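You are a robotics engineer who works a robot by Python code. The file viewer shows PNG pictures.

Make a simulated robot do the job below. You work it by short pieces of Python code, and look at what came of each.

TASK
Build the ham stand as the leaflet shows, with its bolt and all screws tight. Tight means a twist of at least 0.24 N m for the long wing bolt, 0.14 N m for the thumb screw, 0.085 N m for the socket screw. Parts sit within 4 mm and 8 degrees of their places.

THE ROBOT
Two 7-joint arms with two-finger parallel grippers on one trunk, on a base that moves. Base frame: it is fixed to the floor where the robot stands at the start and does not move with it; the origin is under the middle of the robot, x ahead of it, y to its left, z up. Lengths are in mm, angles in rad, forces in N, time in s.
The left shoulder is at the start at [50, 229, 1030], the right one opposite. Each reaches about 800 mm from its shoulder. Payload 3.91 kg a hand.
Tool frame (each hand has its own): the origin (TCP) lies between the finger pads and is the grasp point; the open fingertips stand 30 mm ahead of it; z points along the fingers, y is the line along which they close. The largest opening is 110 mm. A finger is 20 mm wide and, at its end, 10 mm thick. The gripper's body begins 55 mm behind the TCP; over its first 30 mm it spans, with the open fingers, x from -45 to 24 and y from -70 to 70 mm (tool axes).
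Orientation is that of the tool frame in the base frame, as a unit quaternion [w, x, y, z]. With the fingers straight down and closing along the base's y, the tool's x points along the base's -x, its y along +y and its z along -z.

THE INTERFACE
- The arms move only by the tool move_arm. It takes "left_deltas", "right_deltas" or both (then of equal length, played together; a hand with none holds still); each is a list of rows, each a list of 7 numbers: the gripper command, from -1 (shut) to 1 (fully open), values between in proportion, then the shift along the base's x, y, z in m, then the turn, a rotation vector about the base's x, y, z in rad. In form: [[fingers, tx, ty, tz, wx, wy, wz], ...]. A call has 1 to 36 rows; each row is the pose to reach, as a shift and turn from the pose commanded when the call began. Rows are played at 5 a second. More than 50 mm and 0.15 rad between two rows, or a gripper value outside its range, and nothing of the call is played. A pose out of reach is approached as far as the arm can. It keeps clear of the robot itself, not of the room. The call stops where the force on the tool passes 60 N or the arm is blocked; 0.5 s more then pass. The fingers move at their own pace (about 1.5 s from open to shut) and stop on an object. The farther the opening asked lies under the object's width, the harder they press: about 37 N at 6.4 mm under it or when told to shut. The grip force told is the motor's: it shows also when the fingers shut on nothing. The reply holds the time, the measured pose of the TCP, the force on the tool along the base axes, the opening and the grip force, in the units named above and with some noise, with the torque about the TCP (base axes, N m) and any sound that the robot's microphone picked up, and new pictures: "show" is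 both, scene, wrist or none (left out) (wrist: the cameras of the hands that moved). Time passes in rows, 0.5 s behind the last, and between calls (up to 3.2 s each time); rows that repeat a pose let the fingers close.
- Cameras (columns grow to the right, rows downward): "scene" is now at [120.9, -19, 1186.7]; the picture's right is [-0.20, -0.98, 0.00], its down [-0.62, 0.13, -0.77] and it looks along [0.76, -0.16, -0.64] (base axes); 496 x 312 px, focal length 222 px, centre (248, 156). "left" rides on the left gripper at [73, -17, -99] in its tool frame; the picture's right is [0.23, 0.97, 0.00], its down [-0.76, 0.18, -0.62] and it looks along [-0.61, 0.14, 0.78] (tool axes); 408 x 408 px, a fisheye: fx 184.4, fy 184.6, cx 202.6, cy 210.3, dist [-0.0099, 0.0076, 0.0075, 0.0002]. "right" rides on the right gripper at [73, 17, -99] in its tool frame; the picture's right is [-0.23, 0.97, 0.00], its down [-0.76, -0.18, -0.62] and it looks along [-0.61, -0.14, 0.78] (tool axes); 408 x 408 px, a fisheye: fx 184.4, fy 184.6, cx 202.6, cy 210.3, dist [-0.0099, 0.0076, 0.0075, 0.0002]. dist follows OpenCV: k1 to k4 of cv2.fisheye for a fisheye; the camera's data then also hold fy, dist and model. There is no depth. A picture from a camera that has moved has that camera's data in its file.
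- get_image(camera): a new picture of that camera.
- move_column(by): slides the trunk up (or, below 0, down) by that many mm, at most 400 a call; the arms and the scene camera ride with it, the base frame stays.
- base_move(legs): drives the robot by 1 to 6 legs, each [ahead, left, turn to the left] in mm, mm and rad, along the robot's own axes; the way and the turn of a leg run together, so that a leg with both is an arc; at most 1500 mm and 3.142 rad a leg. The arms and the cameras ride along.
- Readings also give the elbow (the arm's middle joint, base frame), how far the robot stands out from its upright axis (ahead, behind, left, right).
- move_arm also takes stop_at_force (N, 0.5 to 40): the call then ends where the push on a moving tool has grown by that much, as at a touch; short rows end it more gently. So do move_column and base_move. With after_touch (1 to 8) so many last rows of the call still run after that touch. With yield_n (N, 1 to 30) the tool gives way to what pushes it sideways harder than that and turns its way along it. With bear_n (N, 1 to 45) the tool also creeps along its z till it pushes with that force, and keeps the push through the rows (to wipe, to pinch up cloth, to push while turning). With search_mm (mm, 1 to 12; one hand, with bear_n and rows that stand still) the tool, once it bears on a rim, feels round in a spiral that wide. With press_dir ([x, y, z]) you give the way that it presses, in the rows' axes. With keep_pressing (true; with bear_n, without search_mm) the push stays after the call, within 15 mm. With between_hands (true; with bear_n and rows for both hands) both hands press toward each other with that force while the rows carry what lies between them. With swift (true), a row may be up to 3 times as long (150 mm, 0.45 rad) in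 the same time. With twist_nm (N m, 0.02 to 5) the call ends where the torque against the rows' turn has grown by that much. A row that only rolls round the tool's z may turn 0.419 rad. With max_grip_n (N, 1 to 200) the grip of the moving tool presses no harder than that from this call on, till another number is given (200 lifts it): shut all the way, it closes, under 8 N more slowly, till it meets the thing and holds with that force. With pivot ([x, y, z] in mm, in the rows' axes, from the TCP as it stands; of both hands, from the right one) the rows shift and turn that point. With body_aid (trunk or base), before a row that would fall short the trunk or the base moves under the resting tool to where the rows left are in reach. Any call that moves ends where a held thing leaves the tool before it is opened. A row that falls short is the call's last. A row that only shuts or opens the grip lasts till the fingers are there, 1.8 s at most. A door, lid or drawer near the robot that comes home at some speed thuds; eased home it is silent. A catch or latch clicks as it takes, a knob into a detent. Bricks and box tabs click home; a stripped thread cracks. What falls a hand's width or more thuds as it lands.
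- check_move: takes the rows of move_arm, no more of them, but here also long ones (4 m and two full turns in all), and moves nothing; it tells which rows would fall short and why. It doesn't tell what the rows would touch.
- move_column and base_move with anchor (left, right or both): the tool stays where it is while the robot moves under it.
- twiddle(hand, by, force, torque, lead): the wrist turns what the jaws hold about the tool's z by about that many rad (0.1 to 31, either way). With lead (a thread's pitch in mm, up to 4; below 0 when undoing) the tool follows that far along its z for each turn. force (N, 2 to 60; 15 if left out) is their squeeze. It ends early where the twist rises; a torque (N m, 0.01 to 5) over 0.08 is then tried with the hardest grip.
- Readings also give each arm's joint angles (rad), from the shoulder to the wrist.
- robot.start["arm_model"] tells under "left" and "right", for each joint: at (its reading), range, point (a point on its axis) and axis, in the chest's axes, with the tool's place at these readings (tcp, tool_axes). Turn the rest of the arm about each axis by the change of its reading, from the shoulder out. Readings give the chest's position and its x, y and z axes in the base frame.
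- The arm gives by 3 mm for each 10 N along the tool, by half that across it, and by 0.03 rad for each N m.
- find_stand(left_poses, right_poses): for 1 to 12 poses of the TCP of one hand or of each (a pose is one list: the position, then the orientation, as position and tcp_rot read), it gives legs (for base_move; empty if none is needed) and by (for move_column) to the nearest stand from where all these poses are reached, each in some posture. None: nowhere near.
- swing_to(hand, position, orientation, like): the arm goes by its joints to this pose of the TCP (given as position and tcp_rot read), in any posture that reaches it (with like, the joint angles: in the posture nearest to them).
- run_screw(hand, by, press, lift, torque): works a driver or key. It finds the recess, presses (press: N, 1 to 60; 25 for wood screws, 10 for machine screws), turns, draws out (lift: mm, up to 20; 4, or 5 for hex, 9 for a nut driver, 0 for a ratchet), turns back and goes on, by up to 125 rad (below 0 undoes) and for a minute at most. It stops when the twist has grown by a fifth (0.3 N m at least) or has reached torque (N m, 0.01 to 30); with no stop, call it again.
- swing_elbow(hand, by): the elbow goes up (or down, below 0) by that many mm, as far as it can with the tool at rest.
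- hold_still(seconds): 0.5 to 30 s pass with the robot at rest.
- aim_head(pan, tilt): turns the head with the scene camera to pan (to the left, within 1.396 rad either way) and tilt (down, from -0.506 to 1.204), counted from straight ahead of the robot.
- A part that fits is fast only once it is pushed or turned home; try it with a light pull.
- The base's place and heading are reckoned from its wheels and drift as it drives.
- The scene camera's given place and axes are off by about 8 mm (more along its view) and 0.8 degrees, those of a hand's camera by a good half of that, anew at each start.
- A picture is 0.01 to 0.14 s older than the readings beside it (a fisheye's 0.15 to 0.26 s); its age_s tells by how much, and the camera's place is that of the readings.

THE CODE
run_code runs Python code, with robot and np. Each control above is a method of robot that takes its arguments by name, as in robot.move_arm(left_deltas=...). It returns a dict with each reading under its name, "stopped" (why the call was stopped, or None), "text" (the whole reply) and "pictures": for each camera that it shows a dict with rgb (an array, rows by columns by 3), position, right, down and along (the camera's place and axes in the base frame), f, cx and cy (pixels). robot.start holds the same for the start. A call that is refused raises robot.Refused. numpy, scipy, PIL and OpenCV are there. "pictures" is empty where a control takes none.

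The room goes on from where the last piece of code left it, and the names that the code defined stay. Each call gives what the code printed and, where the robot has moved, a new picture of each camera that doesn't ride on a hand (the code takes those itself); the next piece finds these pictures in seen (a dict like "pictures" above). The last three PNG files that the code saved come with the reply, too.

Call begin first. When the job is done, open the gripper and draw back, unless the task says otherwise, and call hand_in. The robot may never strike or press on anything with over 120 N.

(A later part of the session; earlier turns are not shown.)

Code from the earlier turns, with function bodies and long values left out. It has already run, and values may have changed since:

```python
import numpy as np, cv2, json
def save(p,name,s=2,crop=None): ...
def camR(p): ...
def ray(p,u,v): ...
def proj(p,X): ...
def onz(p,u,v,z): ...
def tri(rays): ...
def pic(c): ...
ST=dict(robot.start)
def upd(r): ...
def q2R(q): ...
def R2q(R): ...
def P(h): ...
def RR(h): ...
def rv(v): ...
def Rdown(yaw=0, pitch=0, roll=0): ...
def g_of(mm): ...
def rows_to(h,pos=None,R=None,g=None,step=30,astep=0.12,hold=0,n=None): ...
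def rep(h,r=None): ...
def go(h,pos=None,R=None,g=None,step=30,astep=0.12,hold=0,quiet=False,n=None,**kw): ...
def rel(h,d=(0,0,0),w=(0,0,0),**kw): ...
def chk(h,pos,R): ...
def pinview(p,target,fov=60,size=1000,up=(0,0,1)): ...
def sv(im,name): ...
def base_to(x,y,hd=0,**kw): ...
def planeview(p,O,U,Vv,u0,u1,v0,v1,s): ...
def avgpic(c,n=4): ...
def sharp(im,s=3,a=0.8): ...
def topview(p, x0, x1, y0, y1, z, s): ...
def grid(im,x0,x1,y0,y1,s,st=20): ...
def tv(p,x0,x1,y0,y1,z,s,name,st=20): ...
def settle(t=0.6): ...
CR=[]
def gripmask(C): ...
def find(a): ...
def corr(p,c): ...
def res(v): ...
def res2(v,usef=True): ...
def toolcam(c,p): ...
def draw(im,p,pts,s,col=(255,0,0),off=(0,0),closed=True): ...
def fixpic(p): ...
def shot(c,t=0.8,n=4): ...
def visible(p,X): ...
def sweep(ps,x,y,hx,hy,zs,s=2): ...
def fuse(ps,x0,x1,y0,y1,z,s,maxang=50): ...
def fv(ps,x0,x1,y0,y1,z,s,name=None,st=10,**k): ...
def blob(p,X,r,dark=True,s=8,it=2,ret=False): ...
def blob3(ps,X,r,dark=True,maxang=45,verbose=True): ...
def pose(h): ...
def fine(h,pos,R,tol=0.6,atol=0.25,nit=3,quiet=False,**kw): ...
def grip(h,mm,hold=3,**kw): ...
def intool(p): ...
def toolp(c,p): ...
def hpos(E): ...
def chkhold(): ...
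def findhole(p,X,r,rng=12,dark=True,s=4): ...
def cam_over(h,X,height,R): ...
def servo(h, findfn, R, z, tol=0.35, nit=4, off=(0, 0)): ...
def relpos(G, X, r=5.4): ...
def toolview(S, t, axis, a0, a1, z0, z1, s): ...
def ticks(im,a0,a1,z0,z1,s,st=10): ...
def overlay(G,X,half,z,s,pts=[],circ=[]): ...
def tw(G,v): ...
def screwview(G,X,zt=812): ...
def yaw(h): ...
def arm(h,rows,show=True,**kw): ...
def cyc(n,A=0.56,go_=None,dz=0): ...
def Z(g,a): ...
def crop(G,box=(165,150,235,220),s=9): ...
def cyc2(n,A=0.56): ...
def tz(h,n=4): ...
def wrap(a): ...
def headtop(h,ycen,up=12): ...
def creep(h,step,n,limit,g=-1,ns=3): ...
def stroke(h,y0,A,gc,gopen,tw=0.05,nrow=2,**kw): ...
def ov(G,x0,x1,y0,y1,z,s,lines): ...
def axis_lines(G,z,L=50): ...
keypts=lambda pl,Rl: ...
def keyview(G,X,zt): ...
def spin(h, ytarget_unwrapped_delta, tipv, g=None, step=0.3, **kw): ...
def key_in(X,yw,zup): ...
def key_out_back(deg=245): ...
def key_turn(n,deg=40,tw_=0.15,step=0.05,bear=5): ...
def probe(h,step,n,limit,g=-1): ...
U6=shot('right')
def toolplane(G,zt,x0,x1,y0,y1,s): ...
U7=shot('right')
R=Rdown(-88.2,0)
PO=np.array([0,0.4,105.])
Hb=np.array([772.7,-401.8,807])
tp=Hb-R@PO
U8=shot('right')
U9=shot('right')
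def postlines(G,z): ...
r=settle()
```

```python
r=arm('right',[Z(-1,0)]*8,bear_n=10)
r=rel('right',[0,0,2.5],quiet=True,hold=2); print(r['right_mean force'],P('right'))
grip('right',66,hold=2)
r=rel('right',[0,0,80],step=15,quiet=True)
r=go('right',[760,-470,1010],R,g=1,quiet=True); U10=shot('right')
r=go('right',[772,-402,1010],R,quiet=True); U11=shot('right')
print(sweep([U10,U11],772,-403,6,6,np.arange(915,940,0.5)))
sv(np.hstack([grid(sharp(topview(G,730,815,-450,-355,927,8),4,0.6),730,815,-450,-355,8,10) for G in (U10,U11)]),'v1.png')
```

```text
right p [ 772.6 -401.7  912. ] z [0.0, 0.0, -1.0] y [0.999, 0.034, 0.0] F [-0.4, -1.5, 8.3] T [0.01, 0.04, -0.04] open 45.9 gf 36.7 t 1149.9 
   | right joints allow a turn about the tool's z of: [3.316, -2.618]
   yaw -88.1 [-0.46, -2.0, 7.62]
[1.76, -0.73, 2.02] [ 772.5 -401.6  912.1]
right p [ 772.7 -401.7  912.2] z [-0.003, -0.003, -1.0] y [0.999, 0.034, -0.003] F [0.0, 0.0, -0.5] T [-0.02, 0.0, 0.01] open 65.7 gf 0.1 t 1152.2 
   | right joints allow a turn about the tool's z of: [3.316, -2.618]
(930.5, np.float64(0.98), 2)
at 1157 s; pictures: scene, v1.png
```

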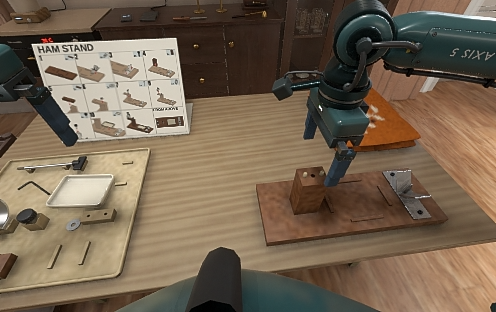

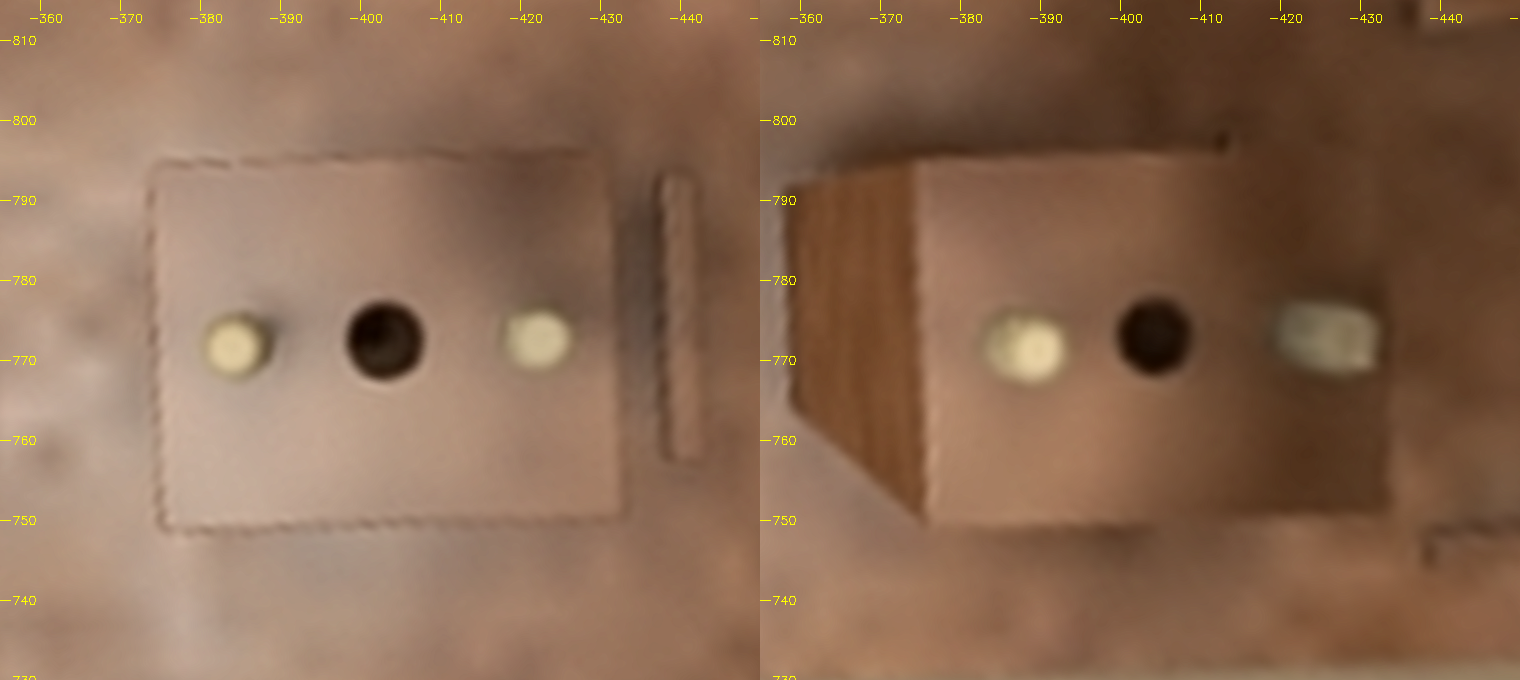

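```python
q=toolcam('right',CR[0])
for uv in ((153,512),(668,439)): print(onz(q,uv[0]/2,uv[1]/2,-55))
for uv in ((122,590),(720,520),(92,680),(766,622)): 
    o,d=ray(q,uv[0]/2,uv[1]/2); print(o+d*(22-o[0])/d[0])
r=go('right',[740,-400,1020],Rdown(-88,0),quiet=True)
base_to(385,270)
R=Rdown(-87.5,0)
r=go('right',[700,265,960],R,g=g_of(62)); V1_=shot('right')
a=findhole(V1_,[697,283,803],4.7,rng=20); b=findhole(V1_,[693,364,803],6,rng=20); print(a,b)
tv(V1_,650,850,220,420,803,5,'v1.png',10)
```

```text
[ 24.45 -52.61 -55.  ]
[ 21.63  57.13 -55.  ]
[ 22.   -54.61 -74.9 ]
[ 22.    56.94 -74.33]
[ 22.   -53.28 -95.7 ]
[ 22.    55.85 -91.8 ]
base [382.7, 280.5, 0.001] None
right p [702.2 265.1 960.1] z [-0.003, -0.0, -1.0] y [0.999, 0.037, -0.003] F [0.7, -0.3, -0.5] T [0.03, 0.0, -0.04] open 62.1 gf 0.2 t 1164.7 
   | right joints allow a turn about the tool's z of: [2.793, -3.142]
(array([701.43, 286.64, 803.  ]), 9.3, 0.87) (array([699.09, 366.9 , 803.  ]), 14.1, 0.81)
at 1165 s; pictures: scene, v1.png
```

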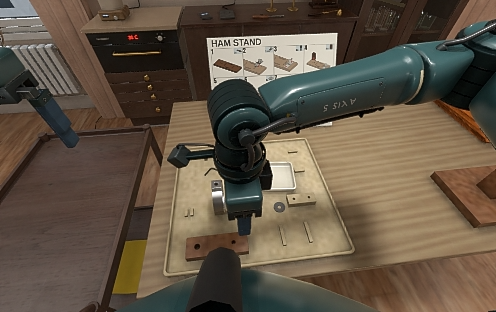

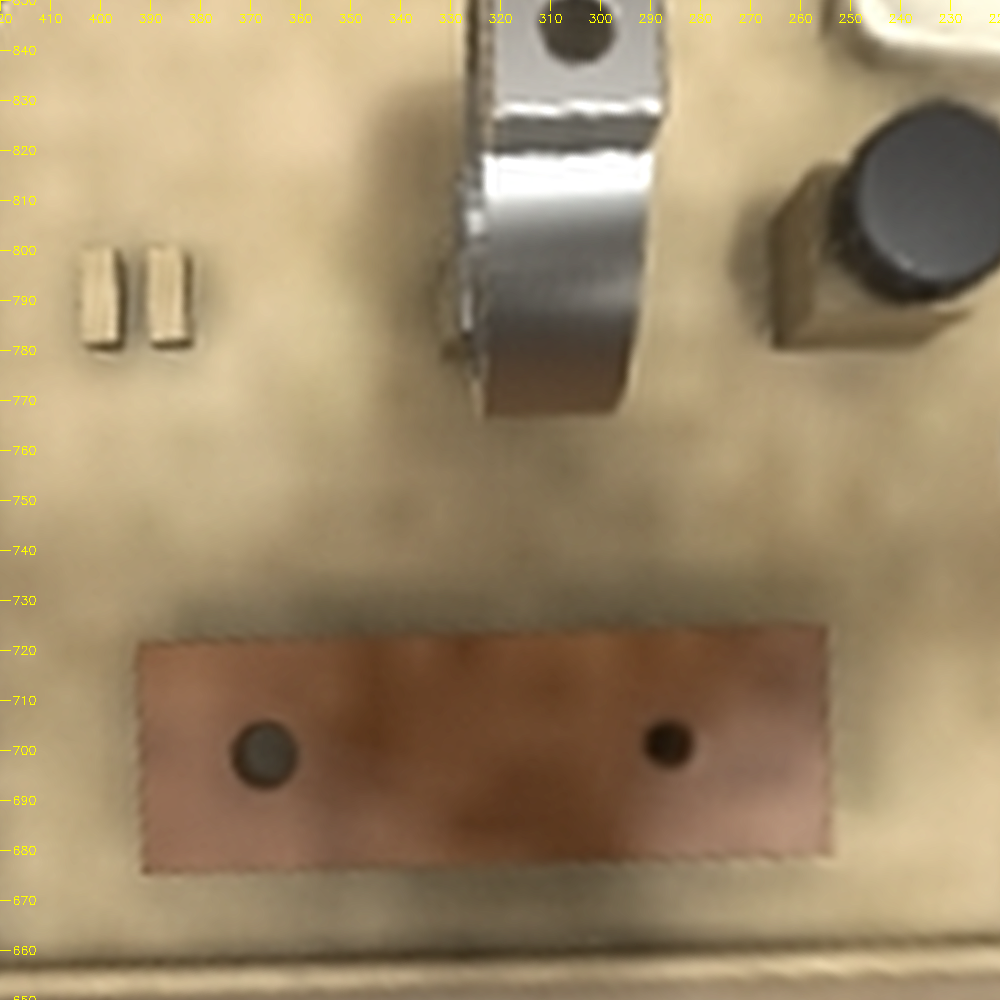

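```python
R=Rdown(-88.35,0)
r=go('right',[701.7,276,845],R,g=g_of(55),step=12,stop_at_force=3)
r=fine('right',[701.7,276,842],R,tol=0.7,nit=2); V2_=shot('right')
a=findhole(V2_,[701,286.6,803],4.7,rng=5); b=findhole(V2_,[699,367,803],6,rng=5); print(a,b)
sv(ov(V2_,655,750,230,410,803,7,axis_lines(V2_,803,110)),'v1.png')
```

```text
right p [700.5 275.9 845. ] z [-0.001, 0.001, -1.0] y [1.0, 0.031, -0.001] F [0.5, -0.4, 0.2] T [0.02, -0.01, 0.01] open 55.3 gf 0.1 t 1170.5 
   | right joints allow a turn about the tool's z of: [3.142, -3.142]
fine right [701.28 276.03 842.03] err [ 0.42 -0.03 -0.03] [-0.09 -0.08 -0.18] F [-0.06, -0.01, -0.16] open 55.3
(array([701.7 , 285.37, 803.  ]), 9.8, 0.98) (array([698.69, 366.86, 803.  ]), 12.6, 0.79)
at 1173 s; pictures: scene, v1.png
```

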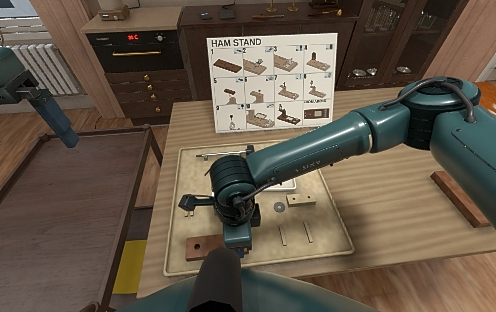

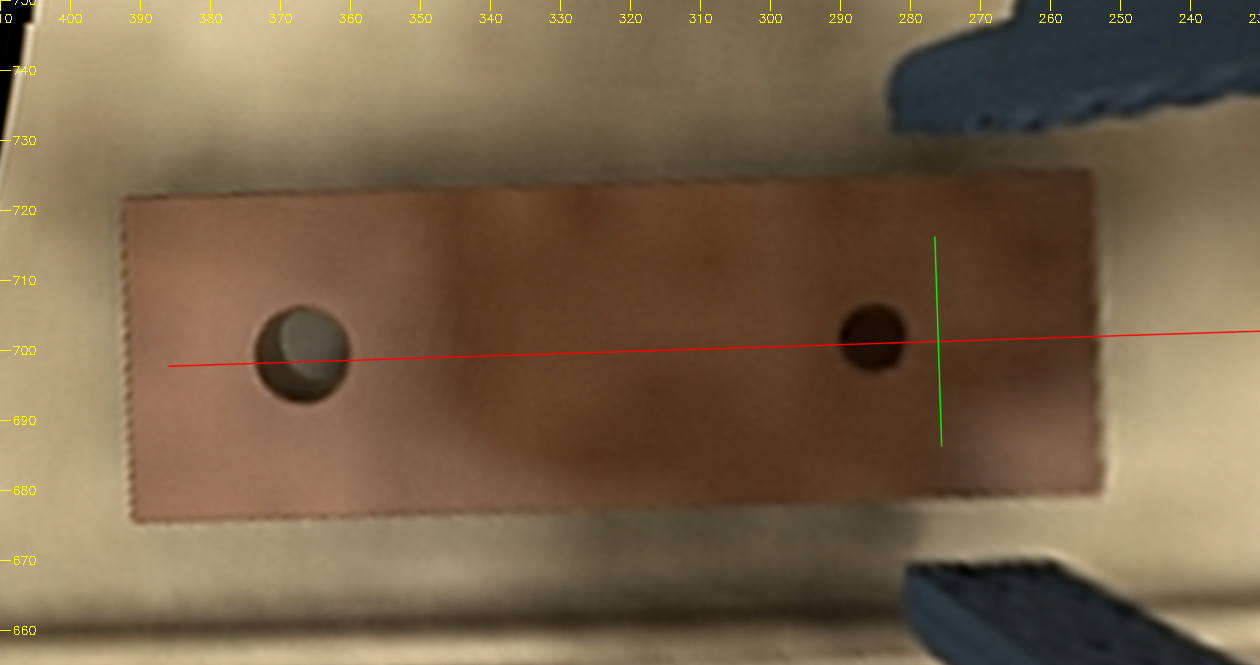

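```python
r=rel('right',[0.7,0,-24],step=2,stop_at_force=2.5)
grip('right',48,hold=1); grip('right',None); r=settle(); print(r['right_mean force']); V3_=shot('right',0); print(V3_['tcp'])
for i in range(2): r=rel('right',[0,0,2],quiet=True,hold=2); print(P('right'),r['right_mean force'],ST['right_opening'])
r=rel('right',[0,-10,26],step=4); V4_=shot('right')
zt=V3_['tcp'][2]-804.5; print(zt)
sv(np.hstack([toolplane(G,zt,-35,125,-35,35,7) for G in (V3_,V4_)]),'v1.png')
```

```text
right p [701.9 276.9 817.1] z [-0.001, 0.001, -1.0] y [1.0, 0.031, -0.001] F [-0.3, 0.5, 0.0] T [-0.01, -0.03, 0.01] open 55.3 gf 0.0 t 1175.5 
   | right joints allow a turn about the tool's z of: [3.316, -3.142]
right p [701.5 276.6 817.1] z [0.006, 0.003, -1.0] y [0.999, 0.031, 0.006] F [-0.2, 0.6, 0.8] T [-0.03, -0.02, 0.0] open 48.0 gf 0.2 t 1176.3 
   | right joints allow a turn about the tool's z of: [3.316, -3.142]
right p [701.6 276.7 817.1] z [0.006, 0.003, -1.0] y [0.999, 0.031, 0.006] F [-0.2, 0.4, 0.9] T [0.08, -0.01, 0.06] open 45.6 gf 37.0 t 1177.5 
   | right joints allow a turn about the tool's z of: [3.316, -3.142]
[0.52, -0.27, 0.3]
[701.26 276.17 817.35]
[701.5 275.9 819.7] [-0.2, -0.27, -1.03] 45.6
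[700.7 274.8 821.4] [0.31, -0.5, -0.94] 45.6
right p [700.8 265.6 847.8] z [0.008, 0.0, -1.0] y [0.999, 0.034, 0.008] F [0.4, 0.1, -1.2] T [-0.05, -0.02, 0.01] open 45.6 gf 37.1 t 1181.2 
   | right joints allow a turn about the tool's z of: [3.142, -3.142]
12.854176333562464
at 1182 s; pictures: scene, v1.png
```

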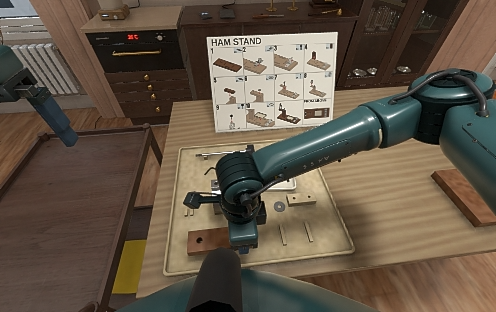

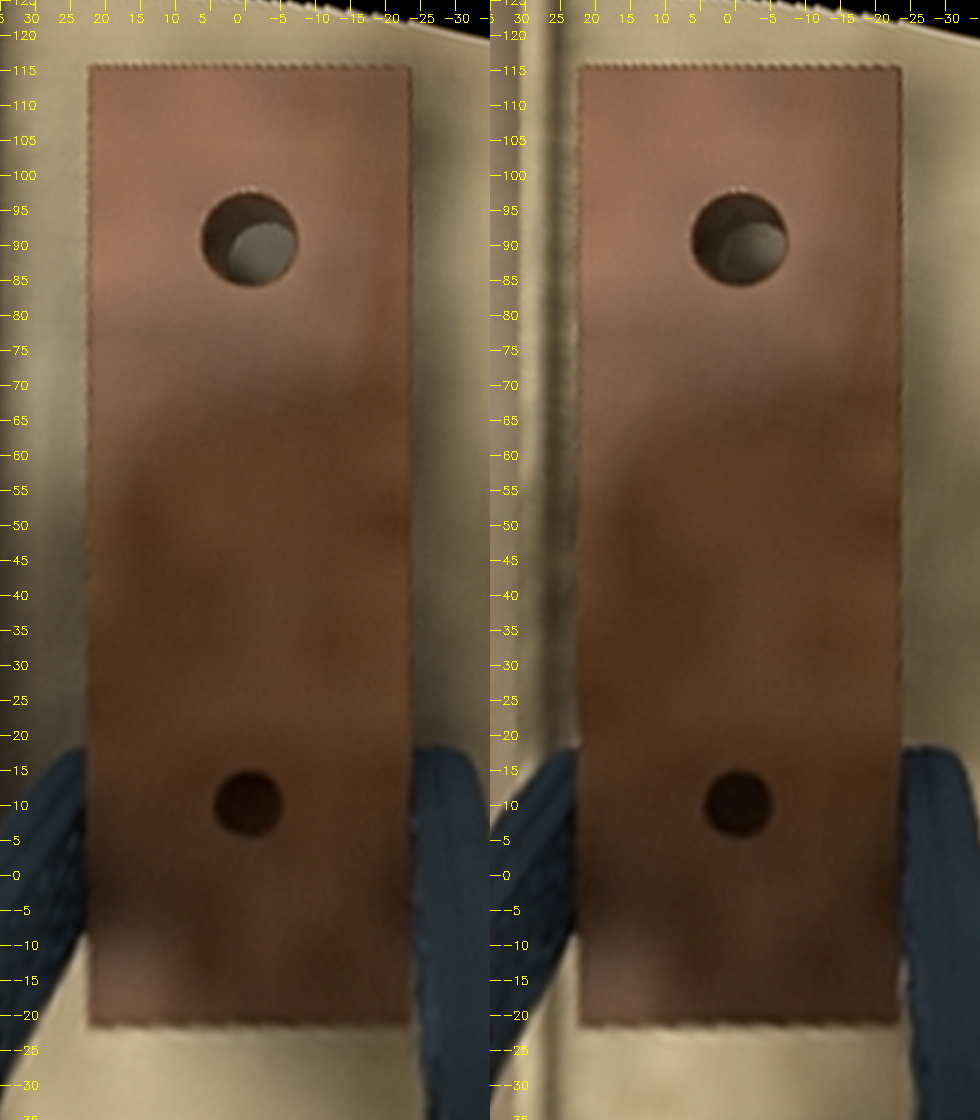

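```python
r=go('right',[705,255,990],step=15,quiet=True)
r=go('right',[780,150,995],Rdown(-88.2,0),step=20,quiet=True)
base_to(385,-230)
r=go('right',[820,-450,990],Rdown(-88.2,0),step=15); V5_=shot('right')
print(findhole(V5_,[772,-403,927.5],4.7,rng=15))
tv(V5_,720,830,-470,-340,927.5,8,'v1.png',10)
```

```text
base [388.1, -230.2, -0.001] None
right p [ 819.6 -451.5  988.9] z [-0.001, -0.001, -1.0] y [1.0, 0.028, -0.001] F [0.7, 0.0, -0.8] T [-0.07, 0.02, 0.01] open 45.6 gf 36.6 t 1193.2 
   | right joints allow a turn about the tool's z of: [3.491, -2.269]
(array([ 774.47, -403.4 ,  927.5 ]), 7.0, 0.75)
at 1194 s; pictures: scene, v1.png
```

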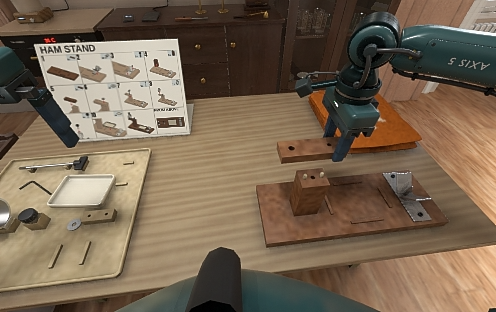

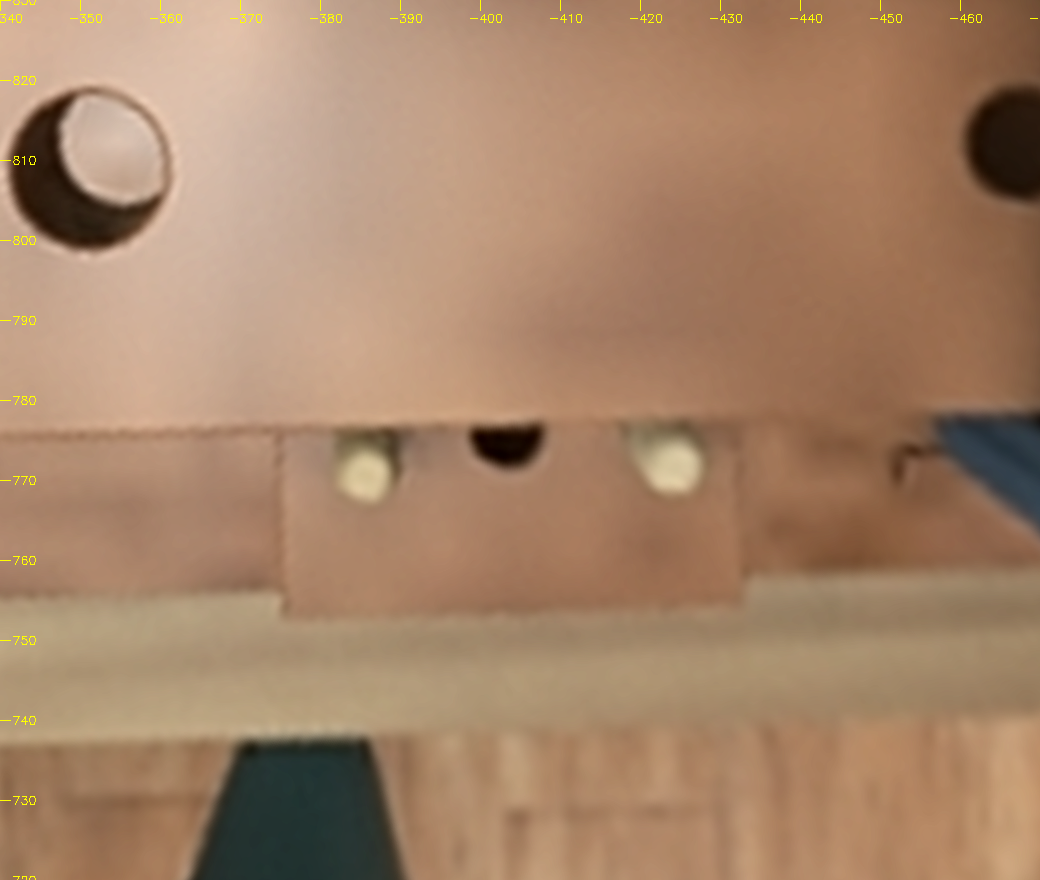

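```python
R=Rdown(-88.1,0)
r=go('right',[722,-440,990],R,step=15,quiet=True); V6_=shot('right')
print(findhole(V6_,[776.5,-403.4,927.5],4.7,rng=5))
AO=np.array([10.2,0.5,32.3]); tp=np.array([776.6,-403.5,927.5])-R@AO; print(tp)
r=go('right',[tp[0],tp[1],988],R,step=15,quiet=True)
r=fine('right',[tp[0],tp[1],975],R,tol=0.6,nit=2,step=5); V7_=shot('right')
sv(np.hstack([grid(sharp(topview(V6_,720,830,-450,-350,927.5,7),4,0.6),720,830,-450,-350,7,10)]),'v1.png')
sv(np.hstack([grid(sharp(topview(G,680,870,-420,-280,807,5),4,0.6),680,870,-420,-280,5,10) for G in (V6_,V7_)]),'v2.png')
```

```text
(array([ 775.79, -402.91,  927.5 ]), 9.5, 0.98)
[ 776.44 -413.71  959.8 ]
fine right [ 776.89 -413.01  976.28] err [-0.45 -0.7  -1.28] [-0.09  0.34  0.1 ] F [0.02, 0.36, -0.7] open 45.6
at 1203 s; pictures: scene, v1.png, v2.png
```

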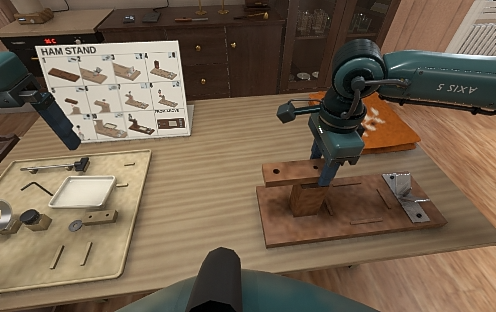

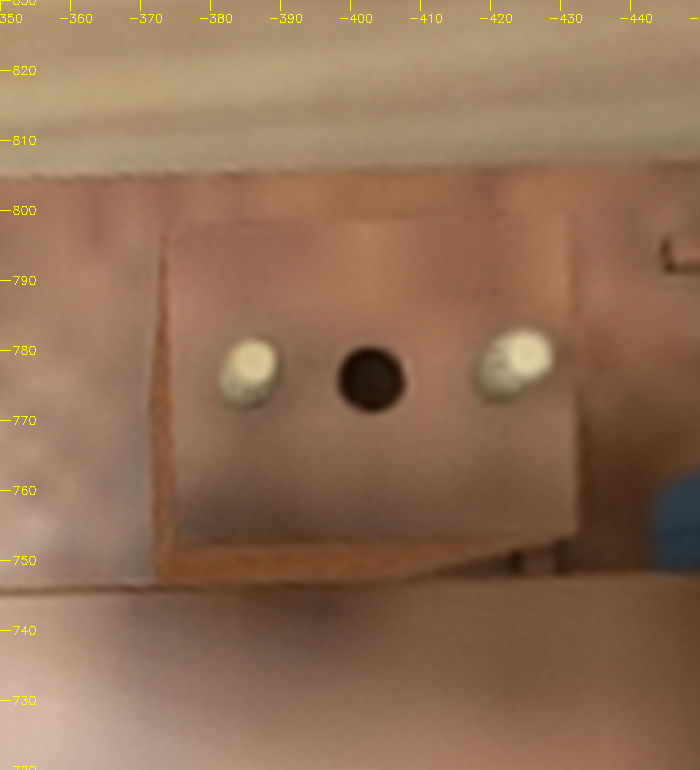

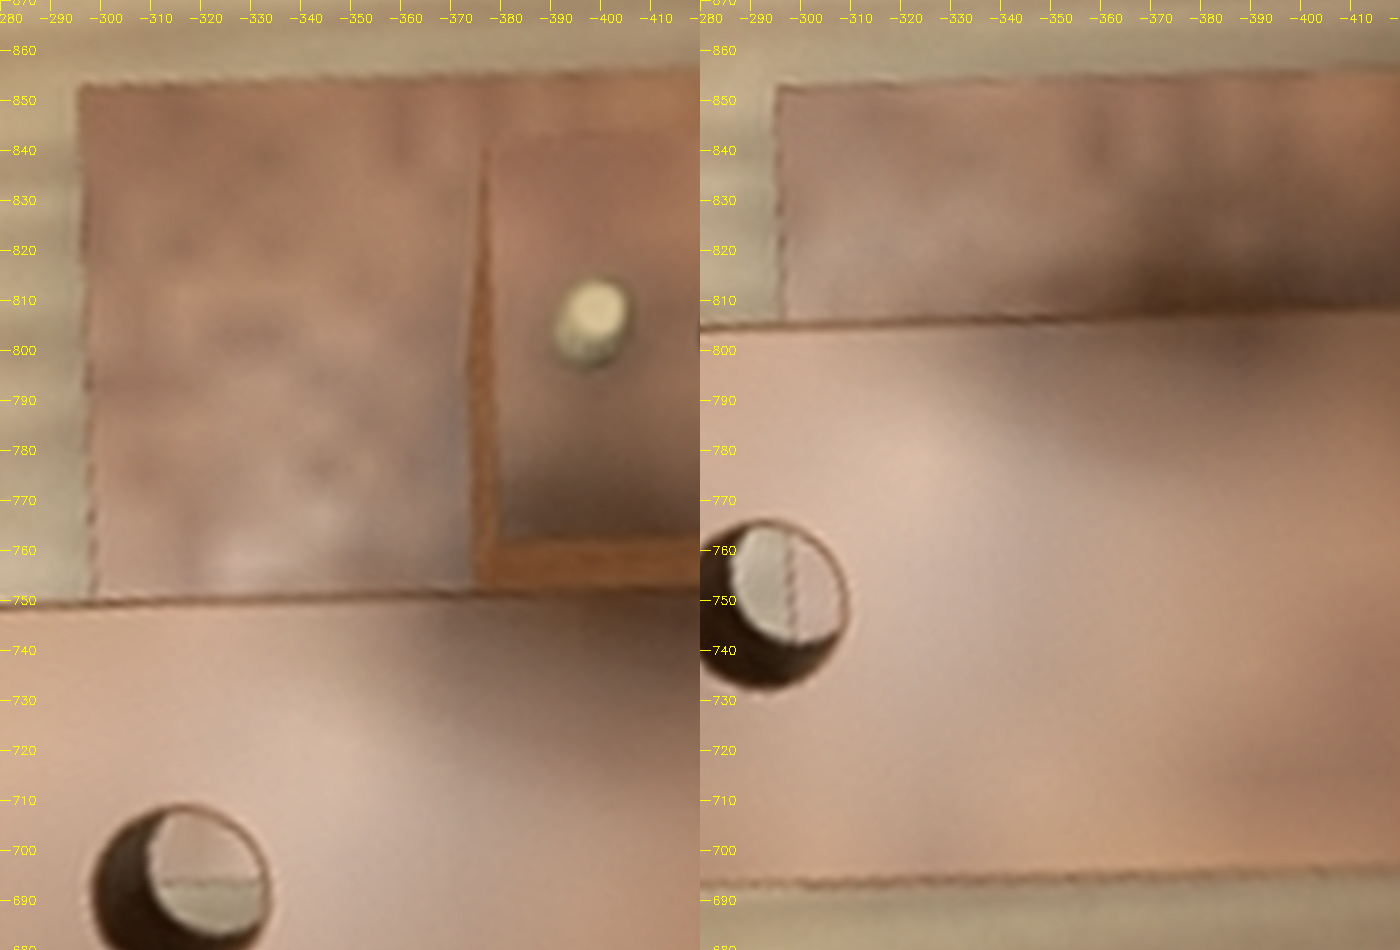

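```python
rel('right',[-1.1,0.3,0],quiet=True)
r=rel('right',[0,0,-20],step=1,stop_at_force=5); r=settle(); print(pose('right')[0],r['right_mean force'],ST['right_wrist_torque'])
```

```text
right p [ 775.8 -412.7  959.9] z [0.007, 0.002, -1.0] y [0.999, 0.031, 0.007] F [-0.1, 0.4, 0.7] T [-0.07, -0.04, 0.0] open 45.6 gf 36.5 t 1207.7 STOP: stopped in row 20 (right hand): the force on the tool changed by as much as was asked; the commanded pose now lies on the row's line, as far along as the tool got
   | right joints allow a turn about the tool's z of: [3.316, -2.618]
   | stopped in row 20 (right hand): the force on the tool changed by as much as was asked; the commanded pose now lies on the row's line, as far along as the tool got
[ 775.55 -413.31  959.65] [-0.14, 0.14, 0.46] [-0.07, -0.02, 0.0]
at 1208 s; pictures: scene
```

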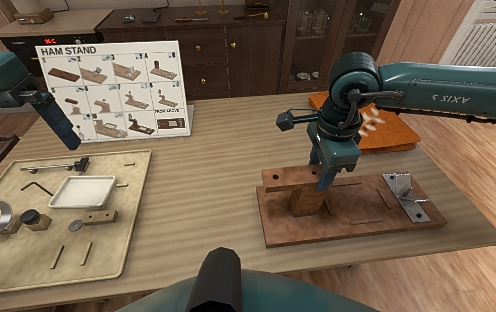

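```python
r=arm('right',[Z(-1,0)]*8,bear_n=12)
r=rel('right',[0,0,3.2],quiet=True,hold=2); print(r['right_mean force'],P('right'))
W1=shot('right')
grip('right',51,hold=2); W2=shot('right',2.0)
sv(np.hstack([toolplane(G,zt,-35,125,-35,35,7) for G in (W1,W2)]),'v1.png')
```

```text
right p [ 775.8 -412.6  959.9] z [0.006, 0.0, -1.0] y [1.0, 0.028, 0.006] F [-1.6, -0.8, 11.9] T [-0.07, 0.13, 0.0] open 45.6 gf 36.8 t 1210.0 
   | right joints allow a turn about the tool's z of: [3.316, -2.618]
   yaw -88.4 [-0.6, -1.33, 10.06]
[-0.2, -0.17, 3.06] [ 775.8 -412.6  959.9]
right p [ 776.  -412.7  958.5] z [0.006, 0.0, -1.0] y [0.999, 0.038, 0.006] F [-0.6, 0.6, 0.5] T [-0.01, -0.03, 0.02] open 50.9 gf 0.0 t 1212.5 
   | right joints allow a turn about the tool's z of: [3.316, -2.618]
at 1215 s; pictures: scene, v1.png
```

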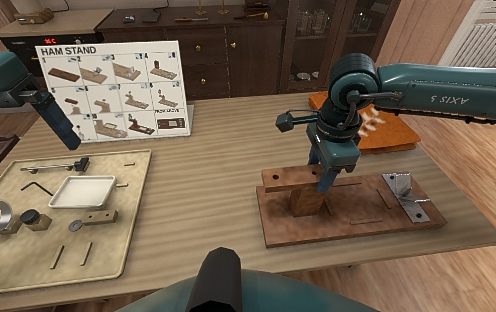

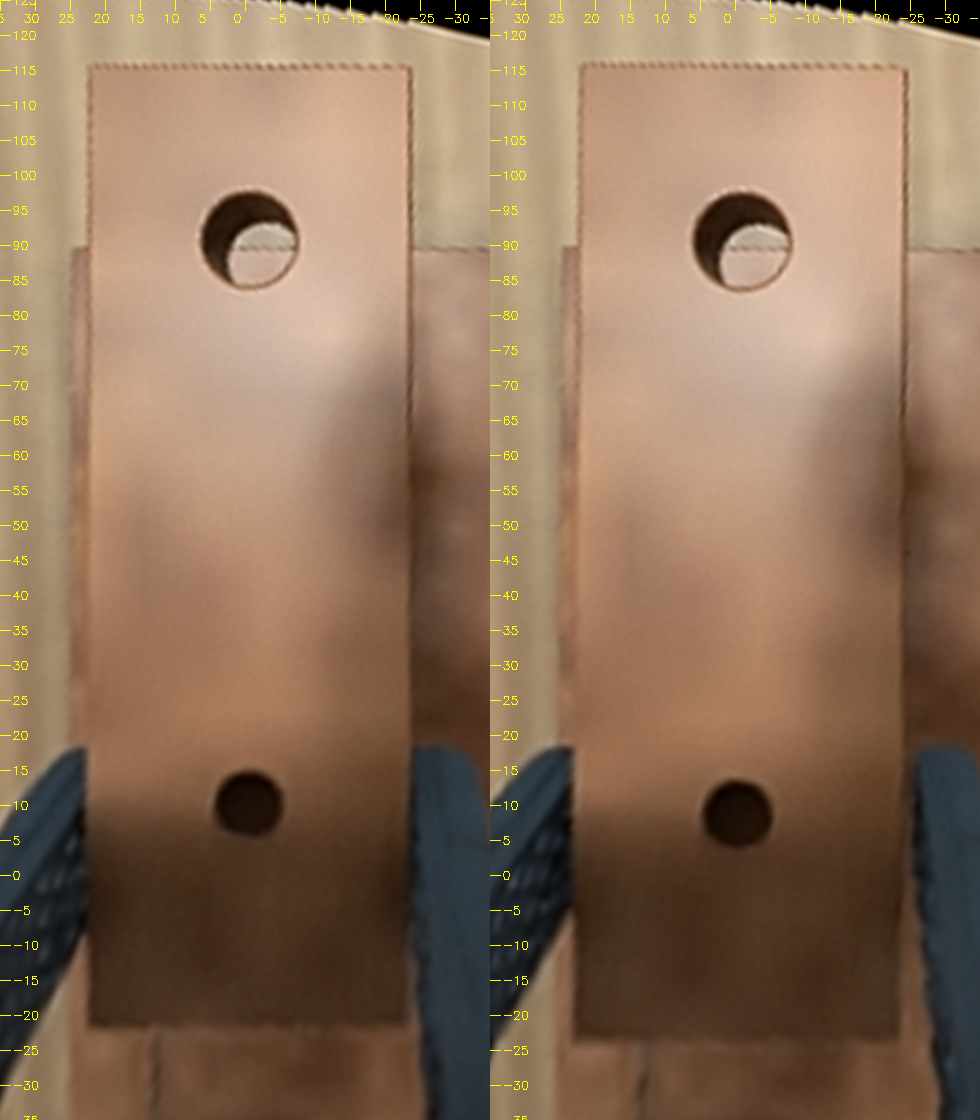

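```python
W3=shot('right',6.0)
print(np.abs(W3['rgb'][40:230,120:260].astype(int)-W2['rgb'][40:230,120:260]).mean())
a=np.hstack([toolplane(G,zt,-35,125,-35,35,5) for G in (W2,W3)]); sv(a,'v1.png')
grip('right',70,hold=1)
r=rel('right',[0,0,60],step=10,quiet=True)
r=go('right',[720,-390,1020],Rdown(-30,10),g=1,quiet=True)
r=go('right',[680,-385,950],Rdown(0,50),step=15,stop_at_force=4); W4=shot('right')
sv(pinview(W4,[776,-375,925],45,900),'v2.png')
```

```text
1.1684085213032582
right p [ 776.1 -412.7  958.5] z [0.006, 0.0, -1.0] y [0.999, 0.038, 0.006] F [-1.0, 0.7, 0.1] T [-0.03, 0.02, 0.0] open 69.8 gf 0.0 t 1221.5 
   | right joints allow a turn about the tool's z of: [3.316, -2.618]
right p [ 708.7 -387.5 1000.2] z [0.35, -0.103, -0.931] y [0.371, 0.928, 0.037] F [-0.1, 0.5, 0.0] T [0.0, 0.0, 0.01] open 109.7 gf 0.0 t 1226.9 
   | right hand out of reach, approached as far as the arm can: row 3 (row 3: joint 4 at its end (1 is at the shoulder); short by 7.0 mm and 0.07 rad)
   | right joints allow a turn about the tool's z of: [4.014, -1.92]
at 1228 s; pictures: scene, v1.png, v2.png
```

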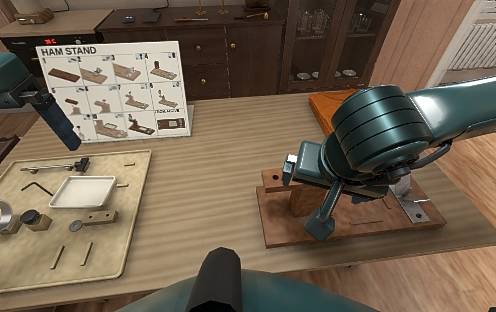

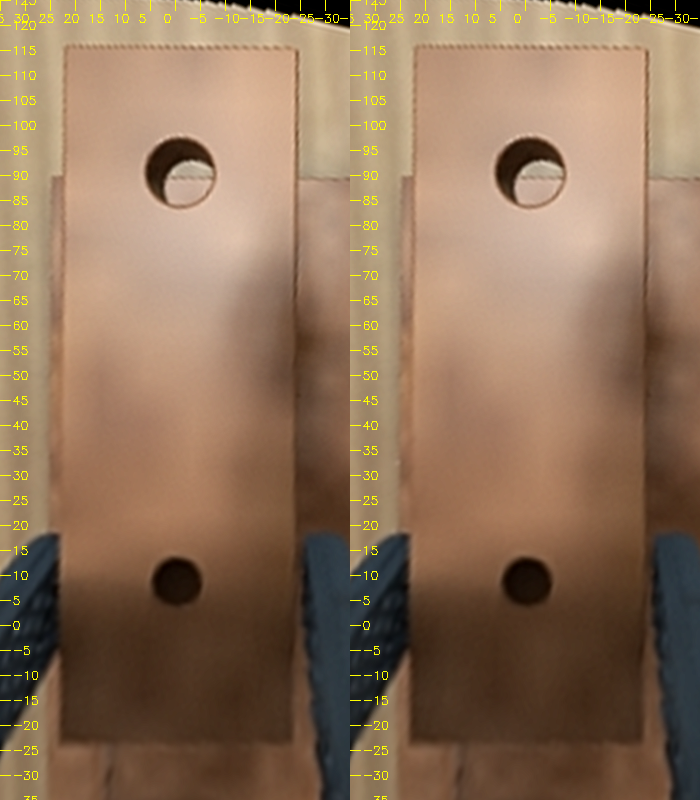

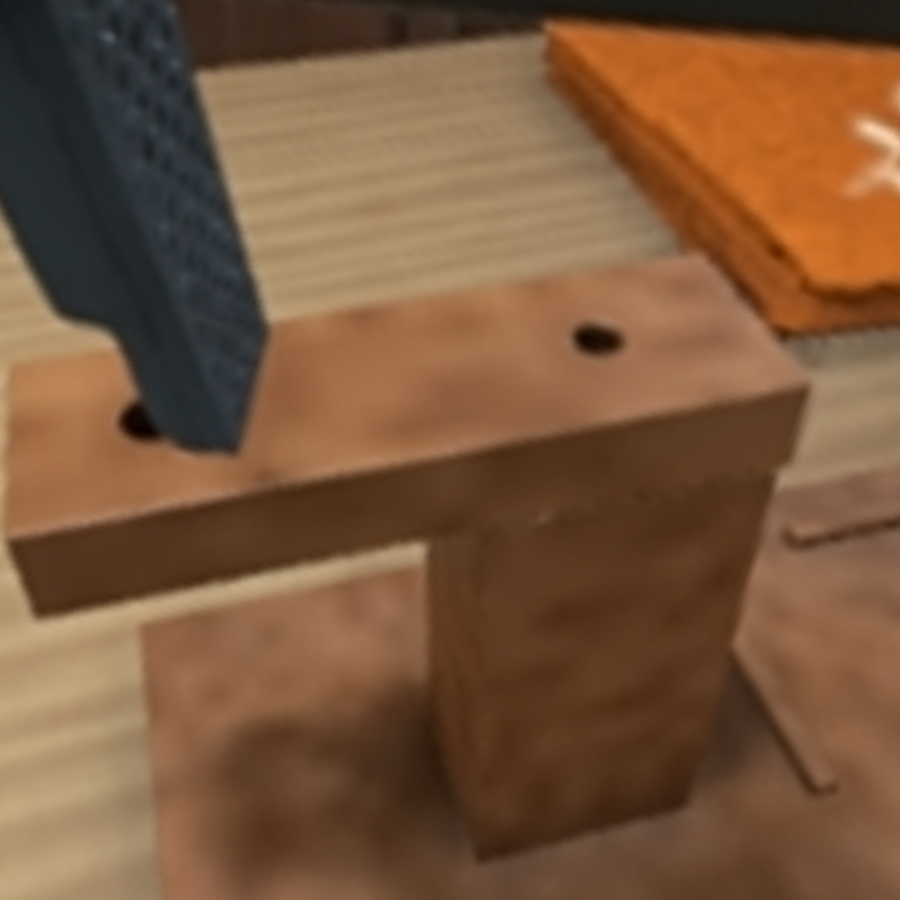

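```python
r=go('right',[720,-400,1040],Rdown(-45,0),quiet=True)
r=go('right',[740,-380,1040],Rdown(-90,0),quiet=True)
base_to(385,180)
R=Rdown(-90,0)
r=go('right',[780,110,920],R,g=g_of(42),quiet=True); X1=shot('right')
a=findhole(X1,[790,165,788],15,rng=15,dark=False); print(a)
tv(X1,740,850,100,230,788,7,'v1.png',10)
```

```text
base [387.8, 186.7, -0.0] None
(array([784.85, 172.23, 788.  ]), 20.3, 0.36)
at 1237 s; pictures: scene, v1.png
```

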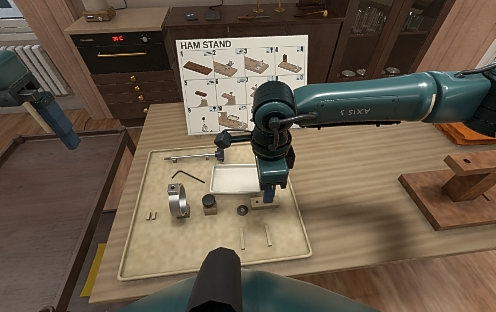

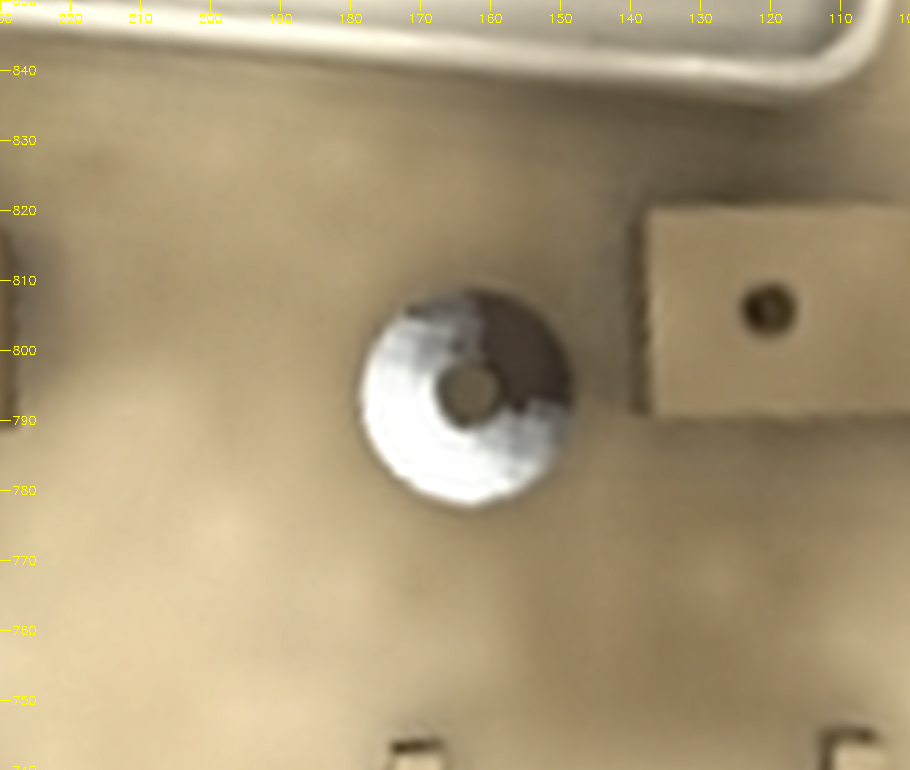

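```python
r=go('right',[793.4,163.2,850],R,g=g_of(40),step=15,quiet=True)
r=fine('right',[793.4,163.2,826],R,tol=0.7,nit=2,step=6); X2=shot('right')
a=ov(X2,760,830,125,200,788,10,axis_lines(X2,788,25))
r=rel('right',[0,0,-14],step=0.7,stop_at_force=2.5,quiet=True); r=settle(); print(pose('right')[0],r['right_mean force'])
X3=shot('right',0)
sv(np.hstack([a,ov(X3,760,830,125,200,788,10,axis_lines(X3,788,25))]),'v1.png')
```

```text
fine right [792.53 163.18 827.6 ] err [ 0.87  0.02 -1.6 ] [ 0.31 -0.15 -0.05] F [-0.15, 0.35, -0.15] open 40.1
right p [791.7 163.  815.3] z [0.0, 0.0, -1.0] y [1.0, -0.004, 0.0] F [-0.2, -0.4, 0.3] T [-0.01, 0.02, 0.01] open 40.1 gf 0.0 t 1248.3 STOP: stopped in row 20 (right hand): the force on the tool changed by as much as was asked; the commanded pose now lies on the row's line, as far along as the tool got
   | right joints allow a turn about the tool's z of: [3.665, -2.793]
   | stopped in row 20 (right hand): the force on the tool changed by as much as was asked; the commanded pose now lies on the row's line, as far along as the tool got
[791.07 163.64 815.77] [-0.09, 0.02, 0.01]
at 1249 s; pictures: scene, v1.png
```

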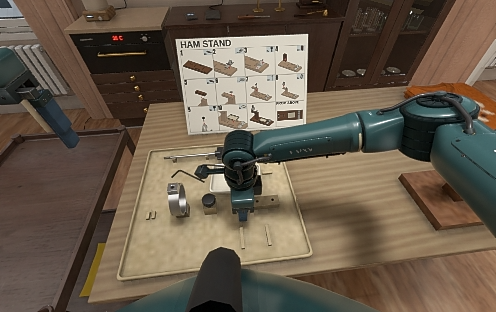

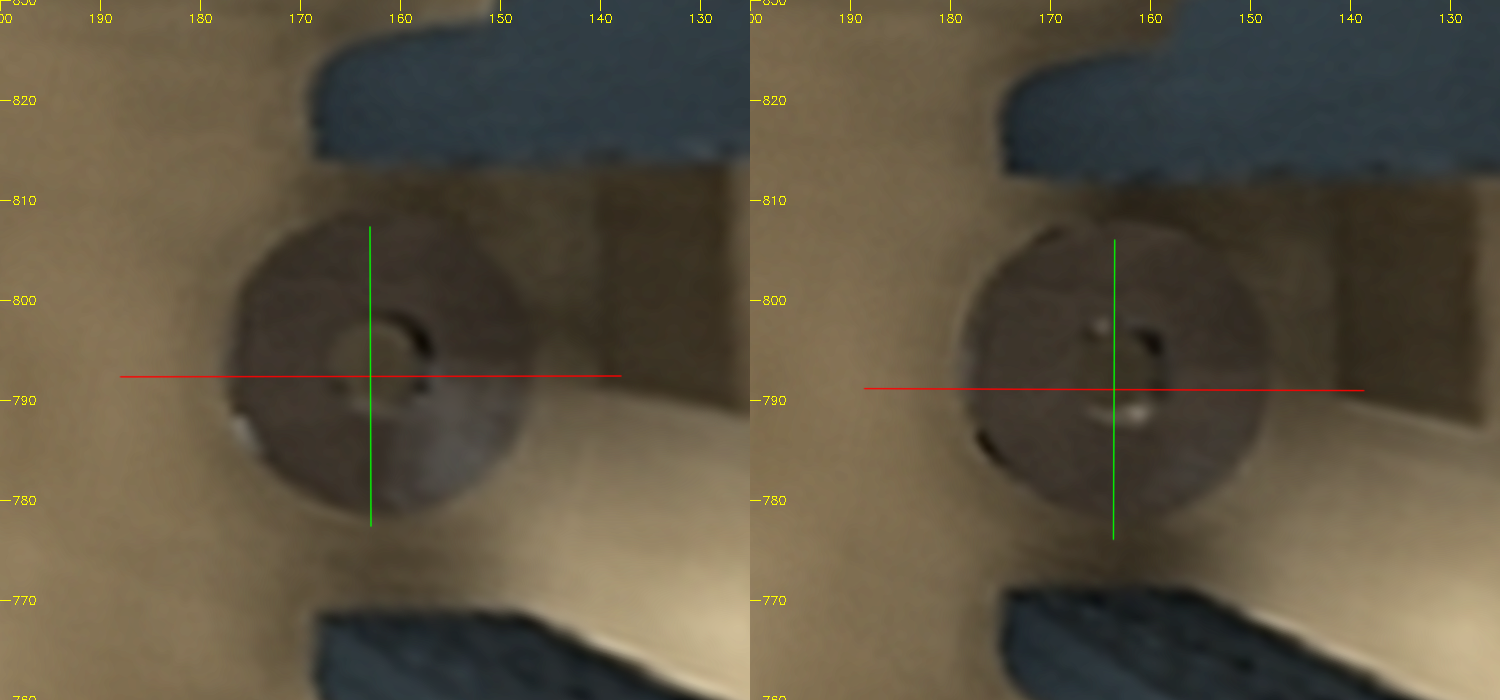

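```python
grip('right',33,hold=1); grip('right',27,hold=2); r=settle(); print(r['right_mean force']); X4=shot('right',0)
r=rel('right',[0,0,8],step=1); X5=shot('right'); X6=shot('right',3); rep('right')
sv(np.hstack([toolplane(G,27.5,-25,25,-25,25,11) for G in (X4,X5,X6)]),'v1.png')
```

```text
right p [791.9 163.  815.3] z [0.0, 0.0, -1.0] y [1.0, -0.004, 0.0] F [-0.3, -0.9, 0.6] T [0.02, 0.01, -0.02] open 32.9 gf 0.2 t 1249.6 
   | right joints allow a turn about the tool's z of: [3.665, -2.793]
right p [791.9 163.  815.4] z [0.0, 0.0, -1.0] y [1.0, -0.004, 0.0] F [0.0, -0.2, -0.7] T [-0.02, 0.0, 0.02] open 29.2 gf 10.8 t 1250.6 
   | right joints allow a turn about the tool's z of: [3.665, -2.793]
[0.23, 0.19, 0.19]
right p [792.2 163.7 823.9] z [-0.001, 0.001, -1.0] y [1.0, -0.004, -0.001] F [-0.4, 0.4, 0.2] T [0.02, 0.0, 0.01] open 29.2 gf 10.7 t 1253.0 
   | right joints allow a turn about the tool's z of: [3.665, -2.793]
right p [792.2 163.6 823.8] z [0.0, 0.0, -1.0] y [1.0, -0.004, 0.0] F [0.0, -0.2, 0.0] T [-0.03, -0.02, 0.03] open 29.2 gf 10.3 t 1256.8
at 1257 s; pictures: scene, v1.png
```

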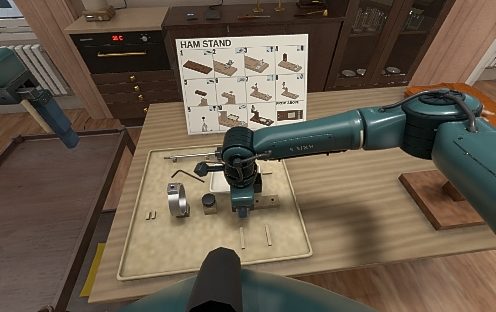

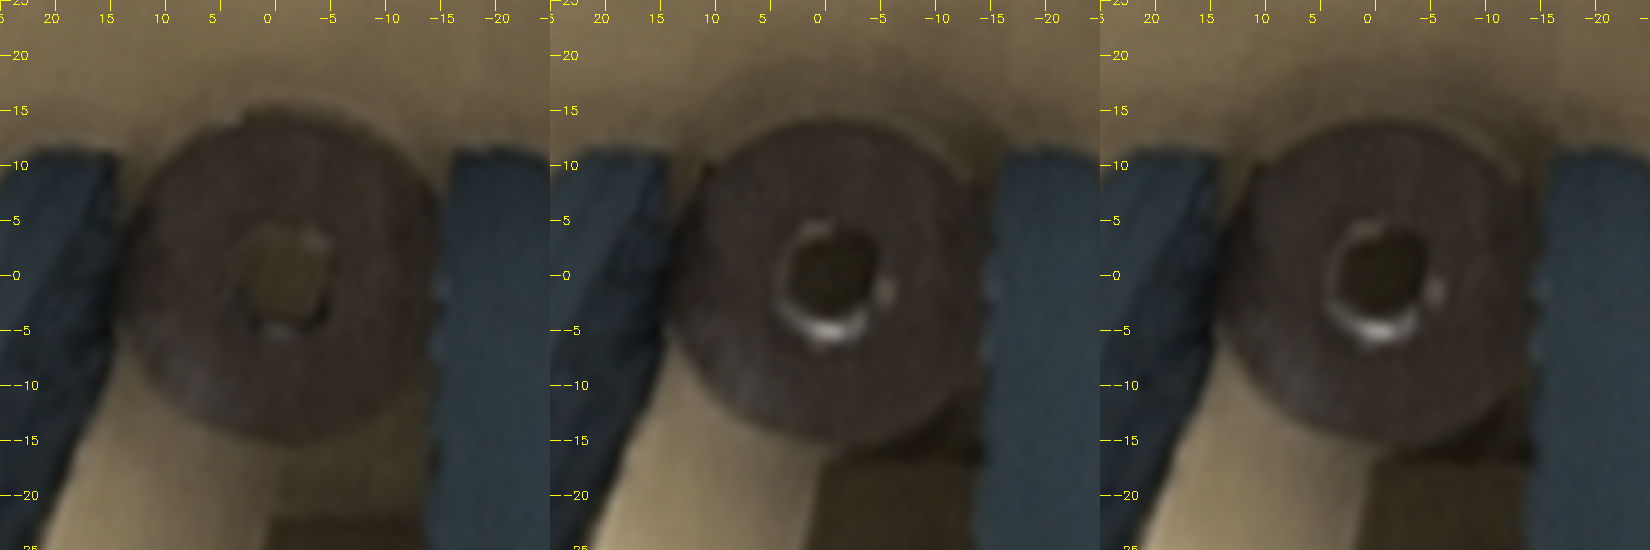

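```python
r=go('right',[780,120,1010],step=15,quiet=True)
base_to(385,-230)
R=Rdown(-88.2,0)
r=go('right',[765,-445,1010],R,step=15); Y1=shot('right')
a=findhole(Y1,[776,-403,947.5],4.7,rng=15); b=findhole(Y1,[773,-322,947.5],6.7,rng=15); print(a,b)
tv(Y1,720,830,-470,-290,947.5,7,'v1.png',10)
```

```text
base [375.5, -238.9, -0.016] None
right p [ 764.8 -443.9 1009.7] z [0.003, -0.003, -1.0] y [1.0, 0.031, 0.003] F [-0.3, 0.5, 0.5] T [0.02, -0.01, -0.01] open 29.2 gf 10.7 t 1266.3 
   | right joints allow a turn about the tool's z of: [3.491, -2.443]
(array([ 773.09, -403.2 ,  947.5 ]), 9.7, 0.96) (array([ 770.72, -321.3 ,  947.5 ]), 10.4, 0.7)
at 1267 s; pictures: scene, v1.png
```

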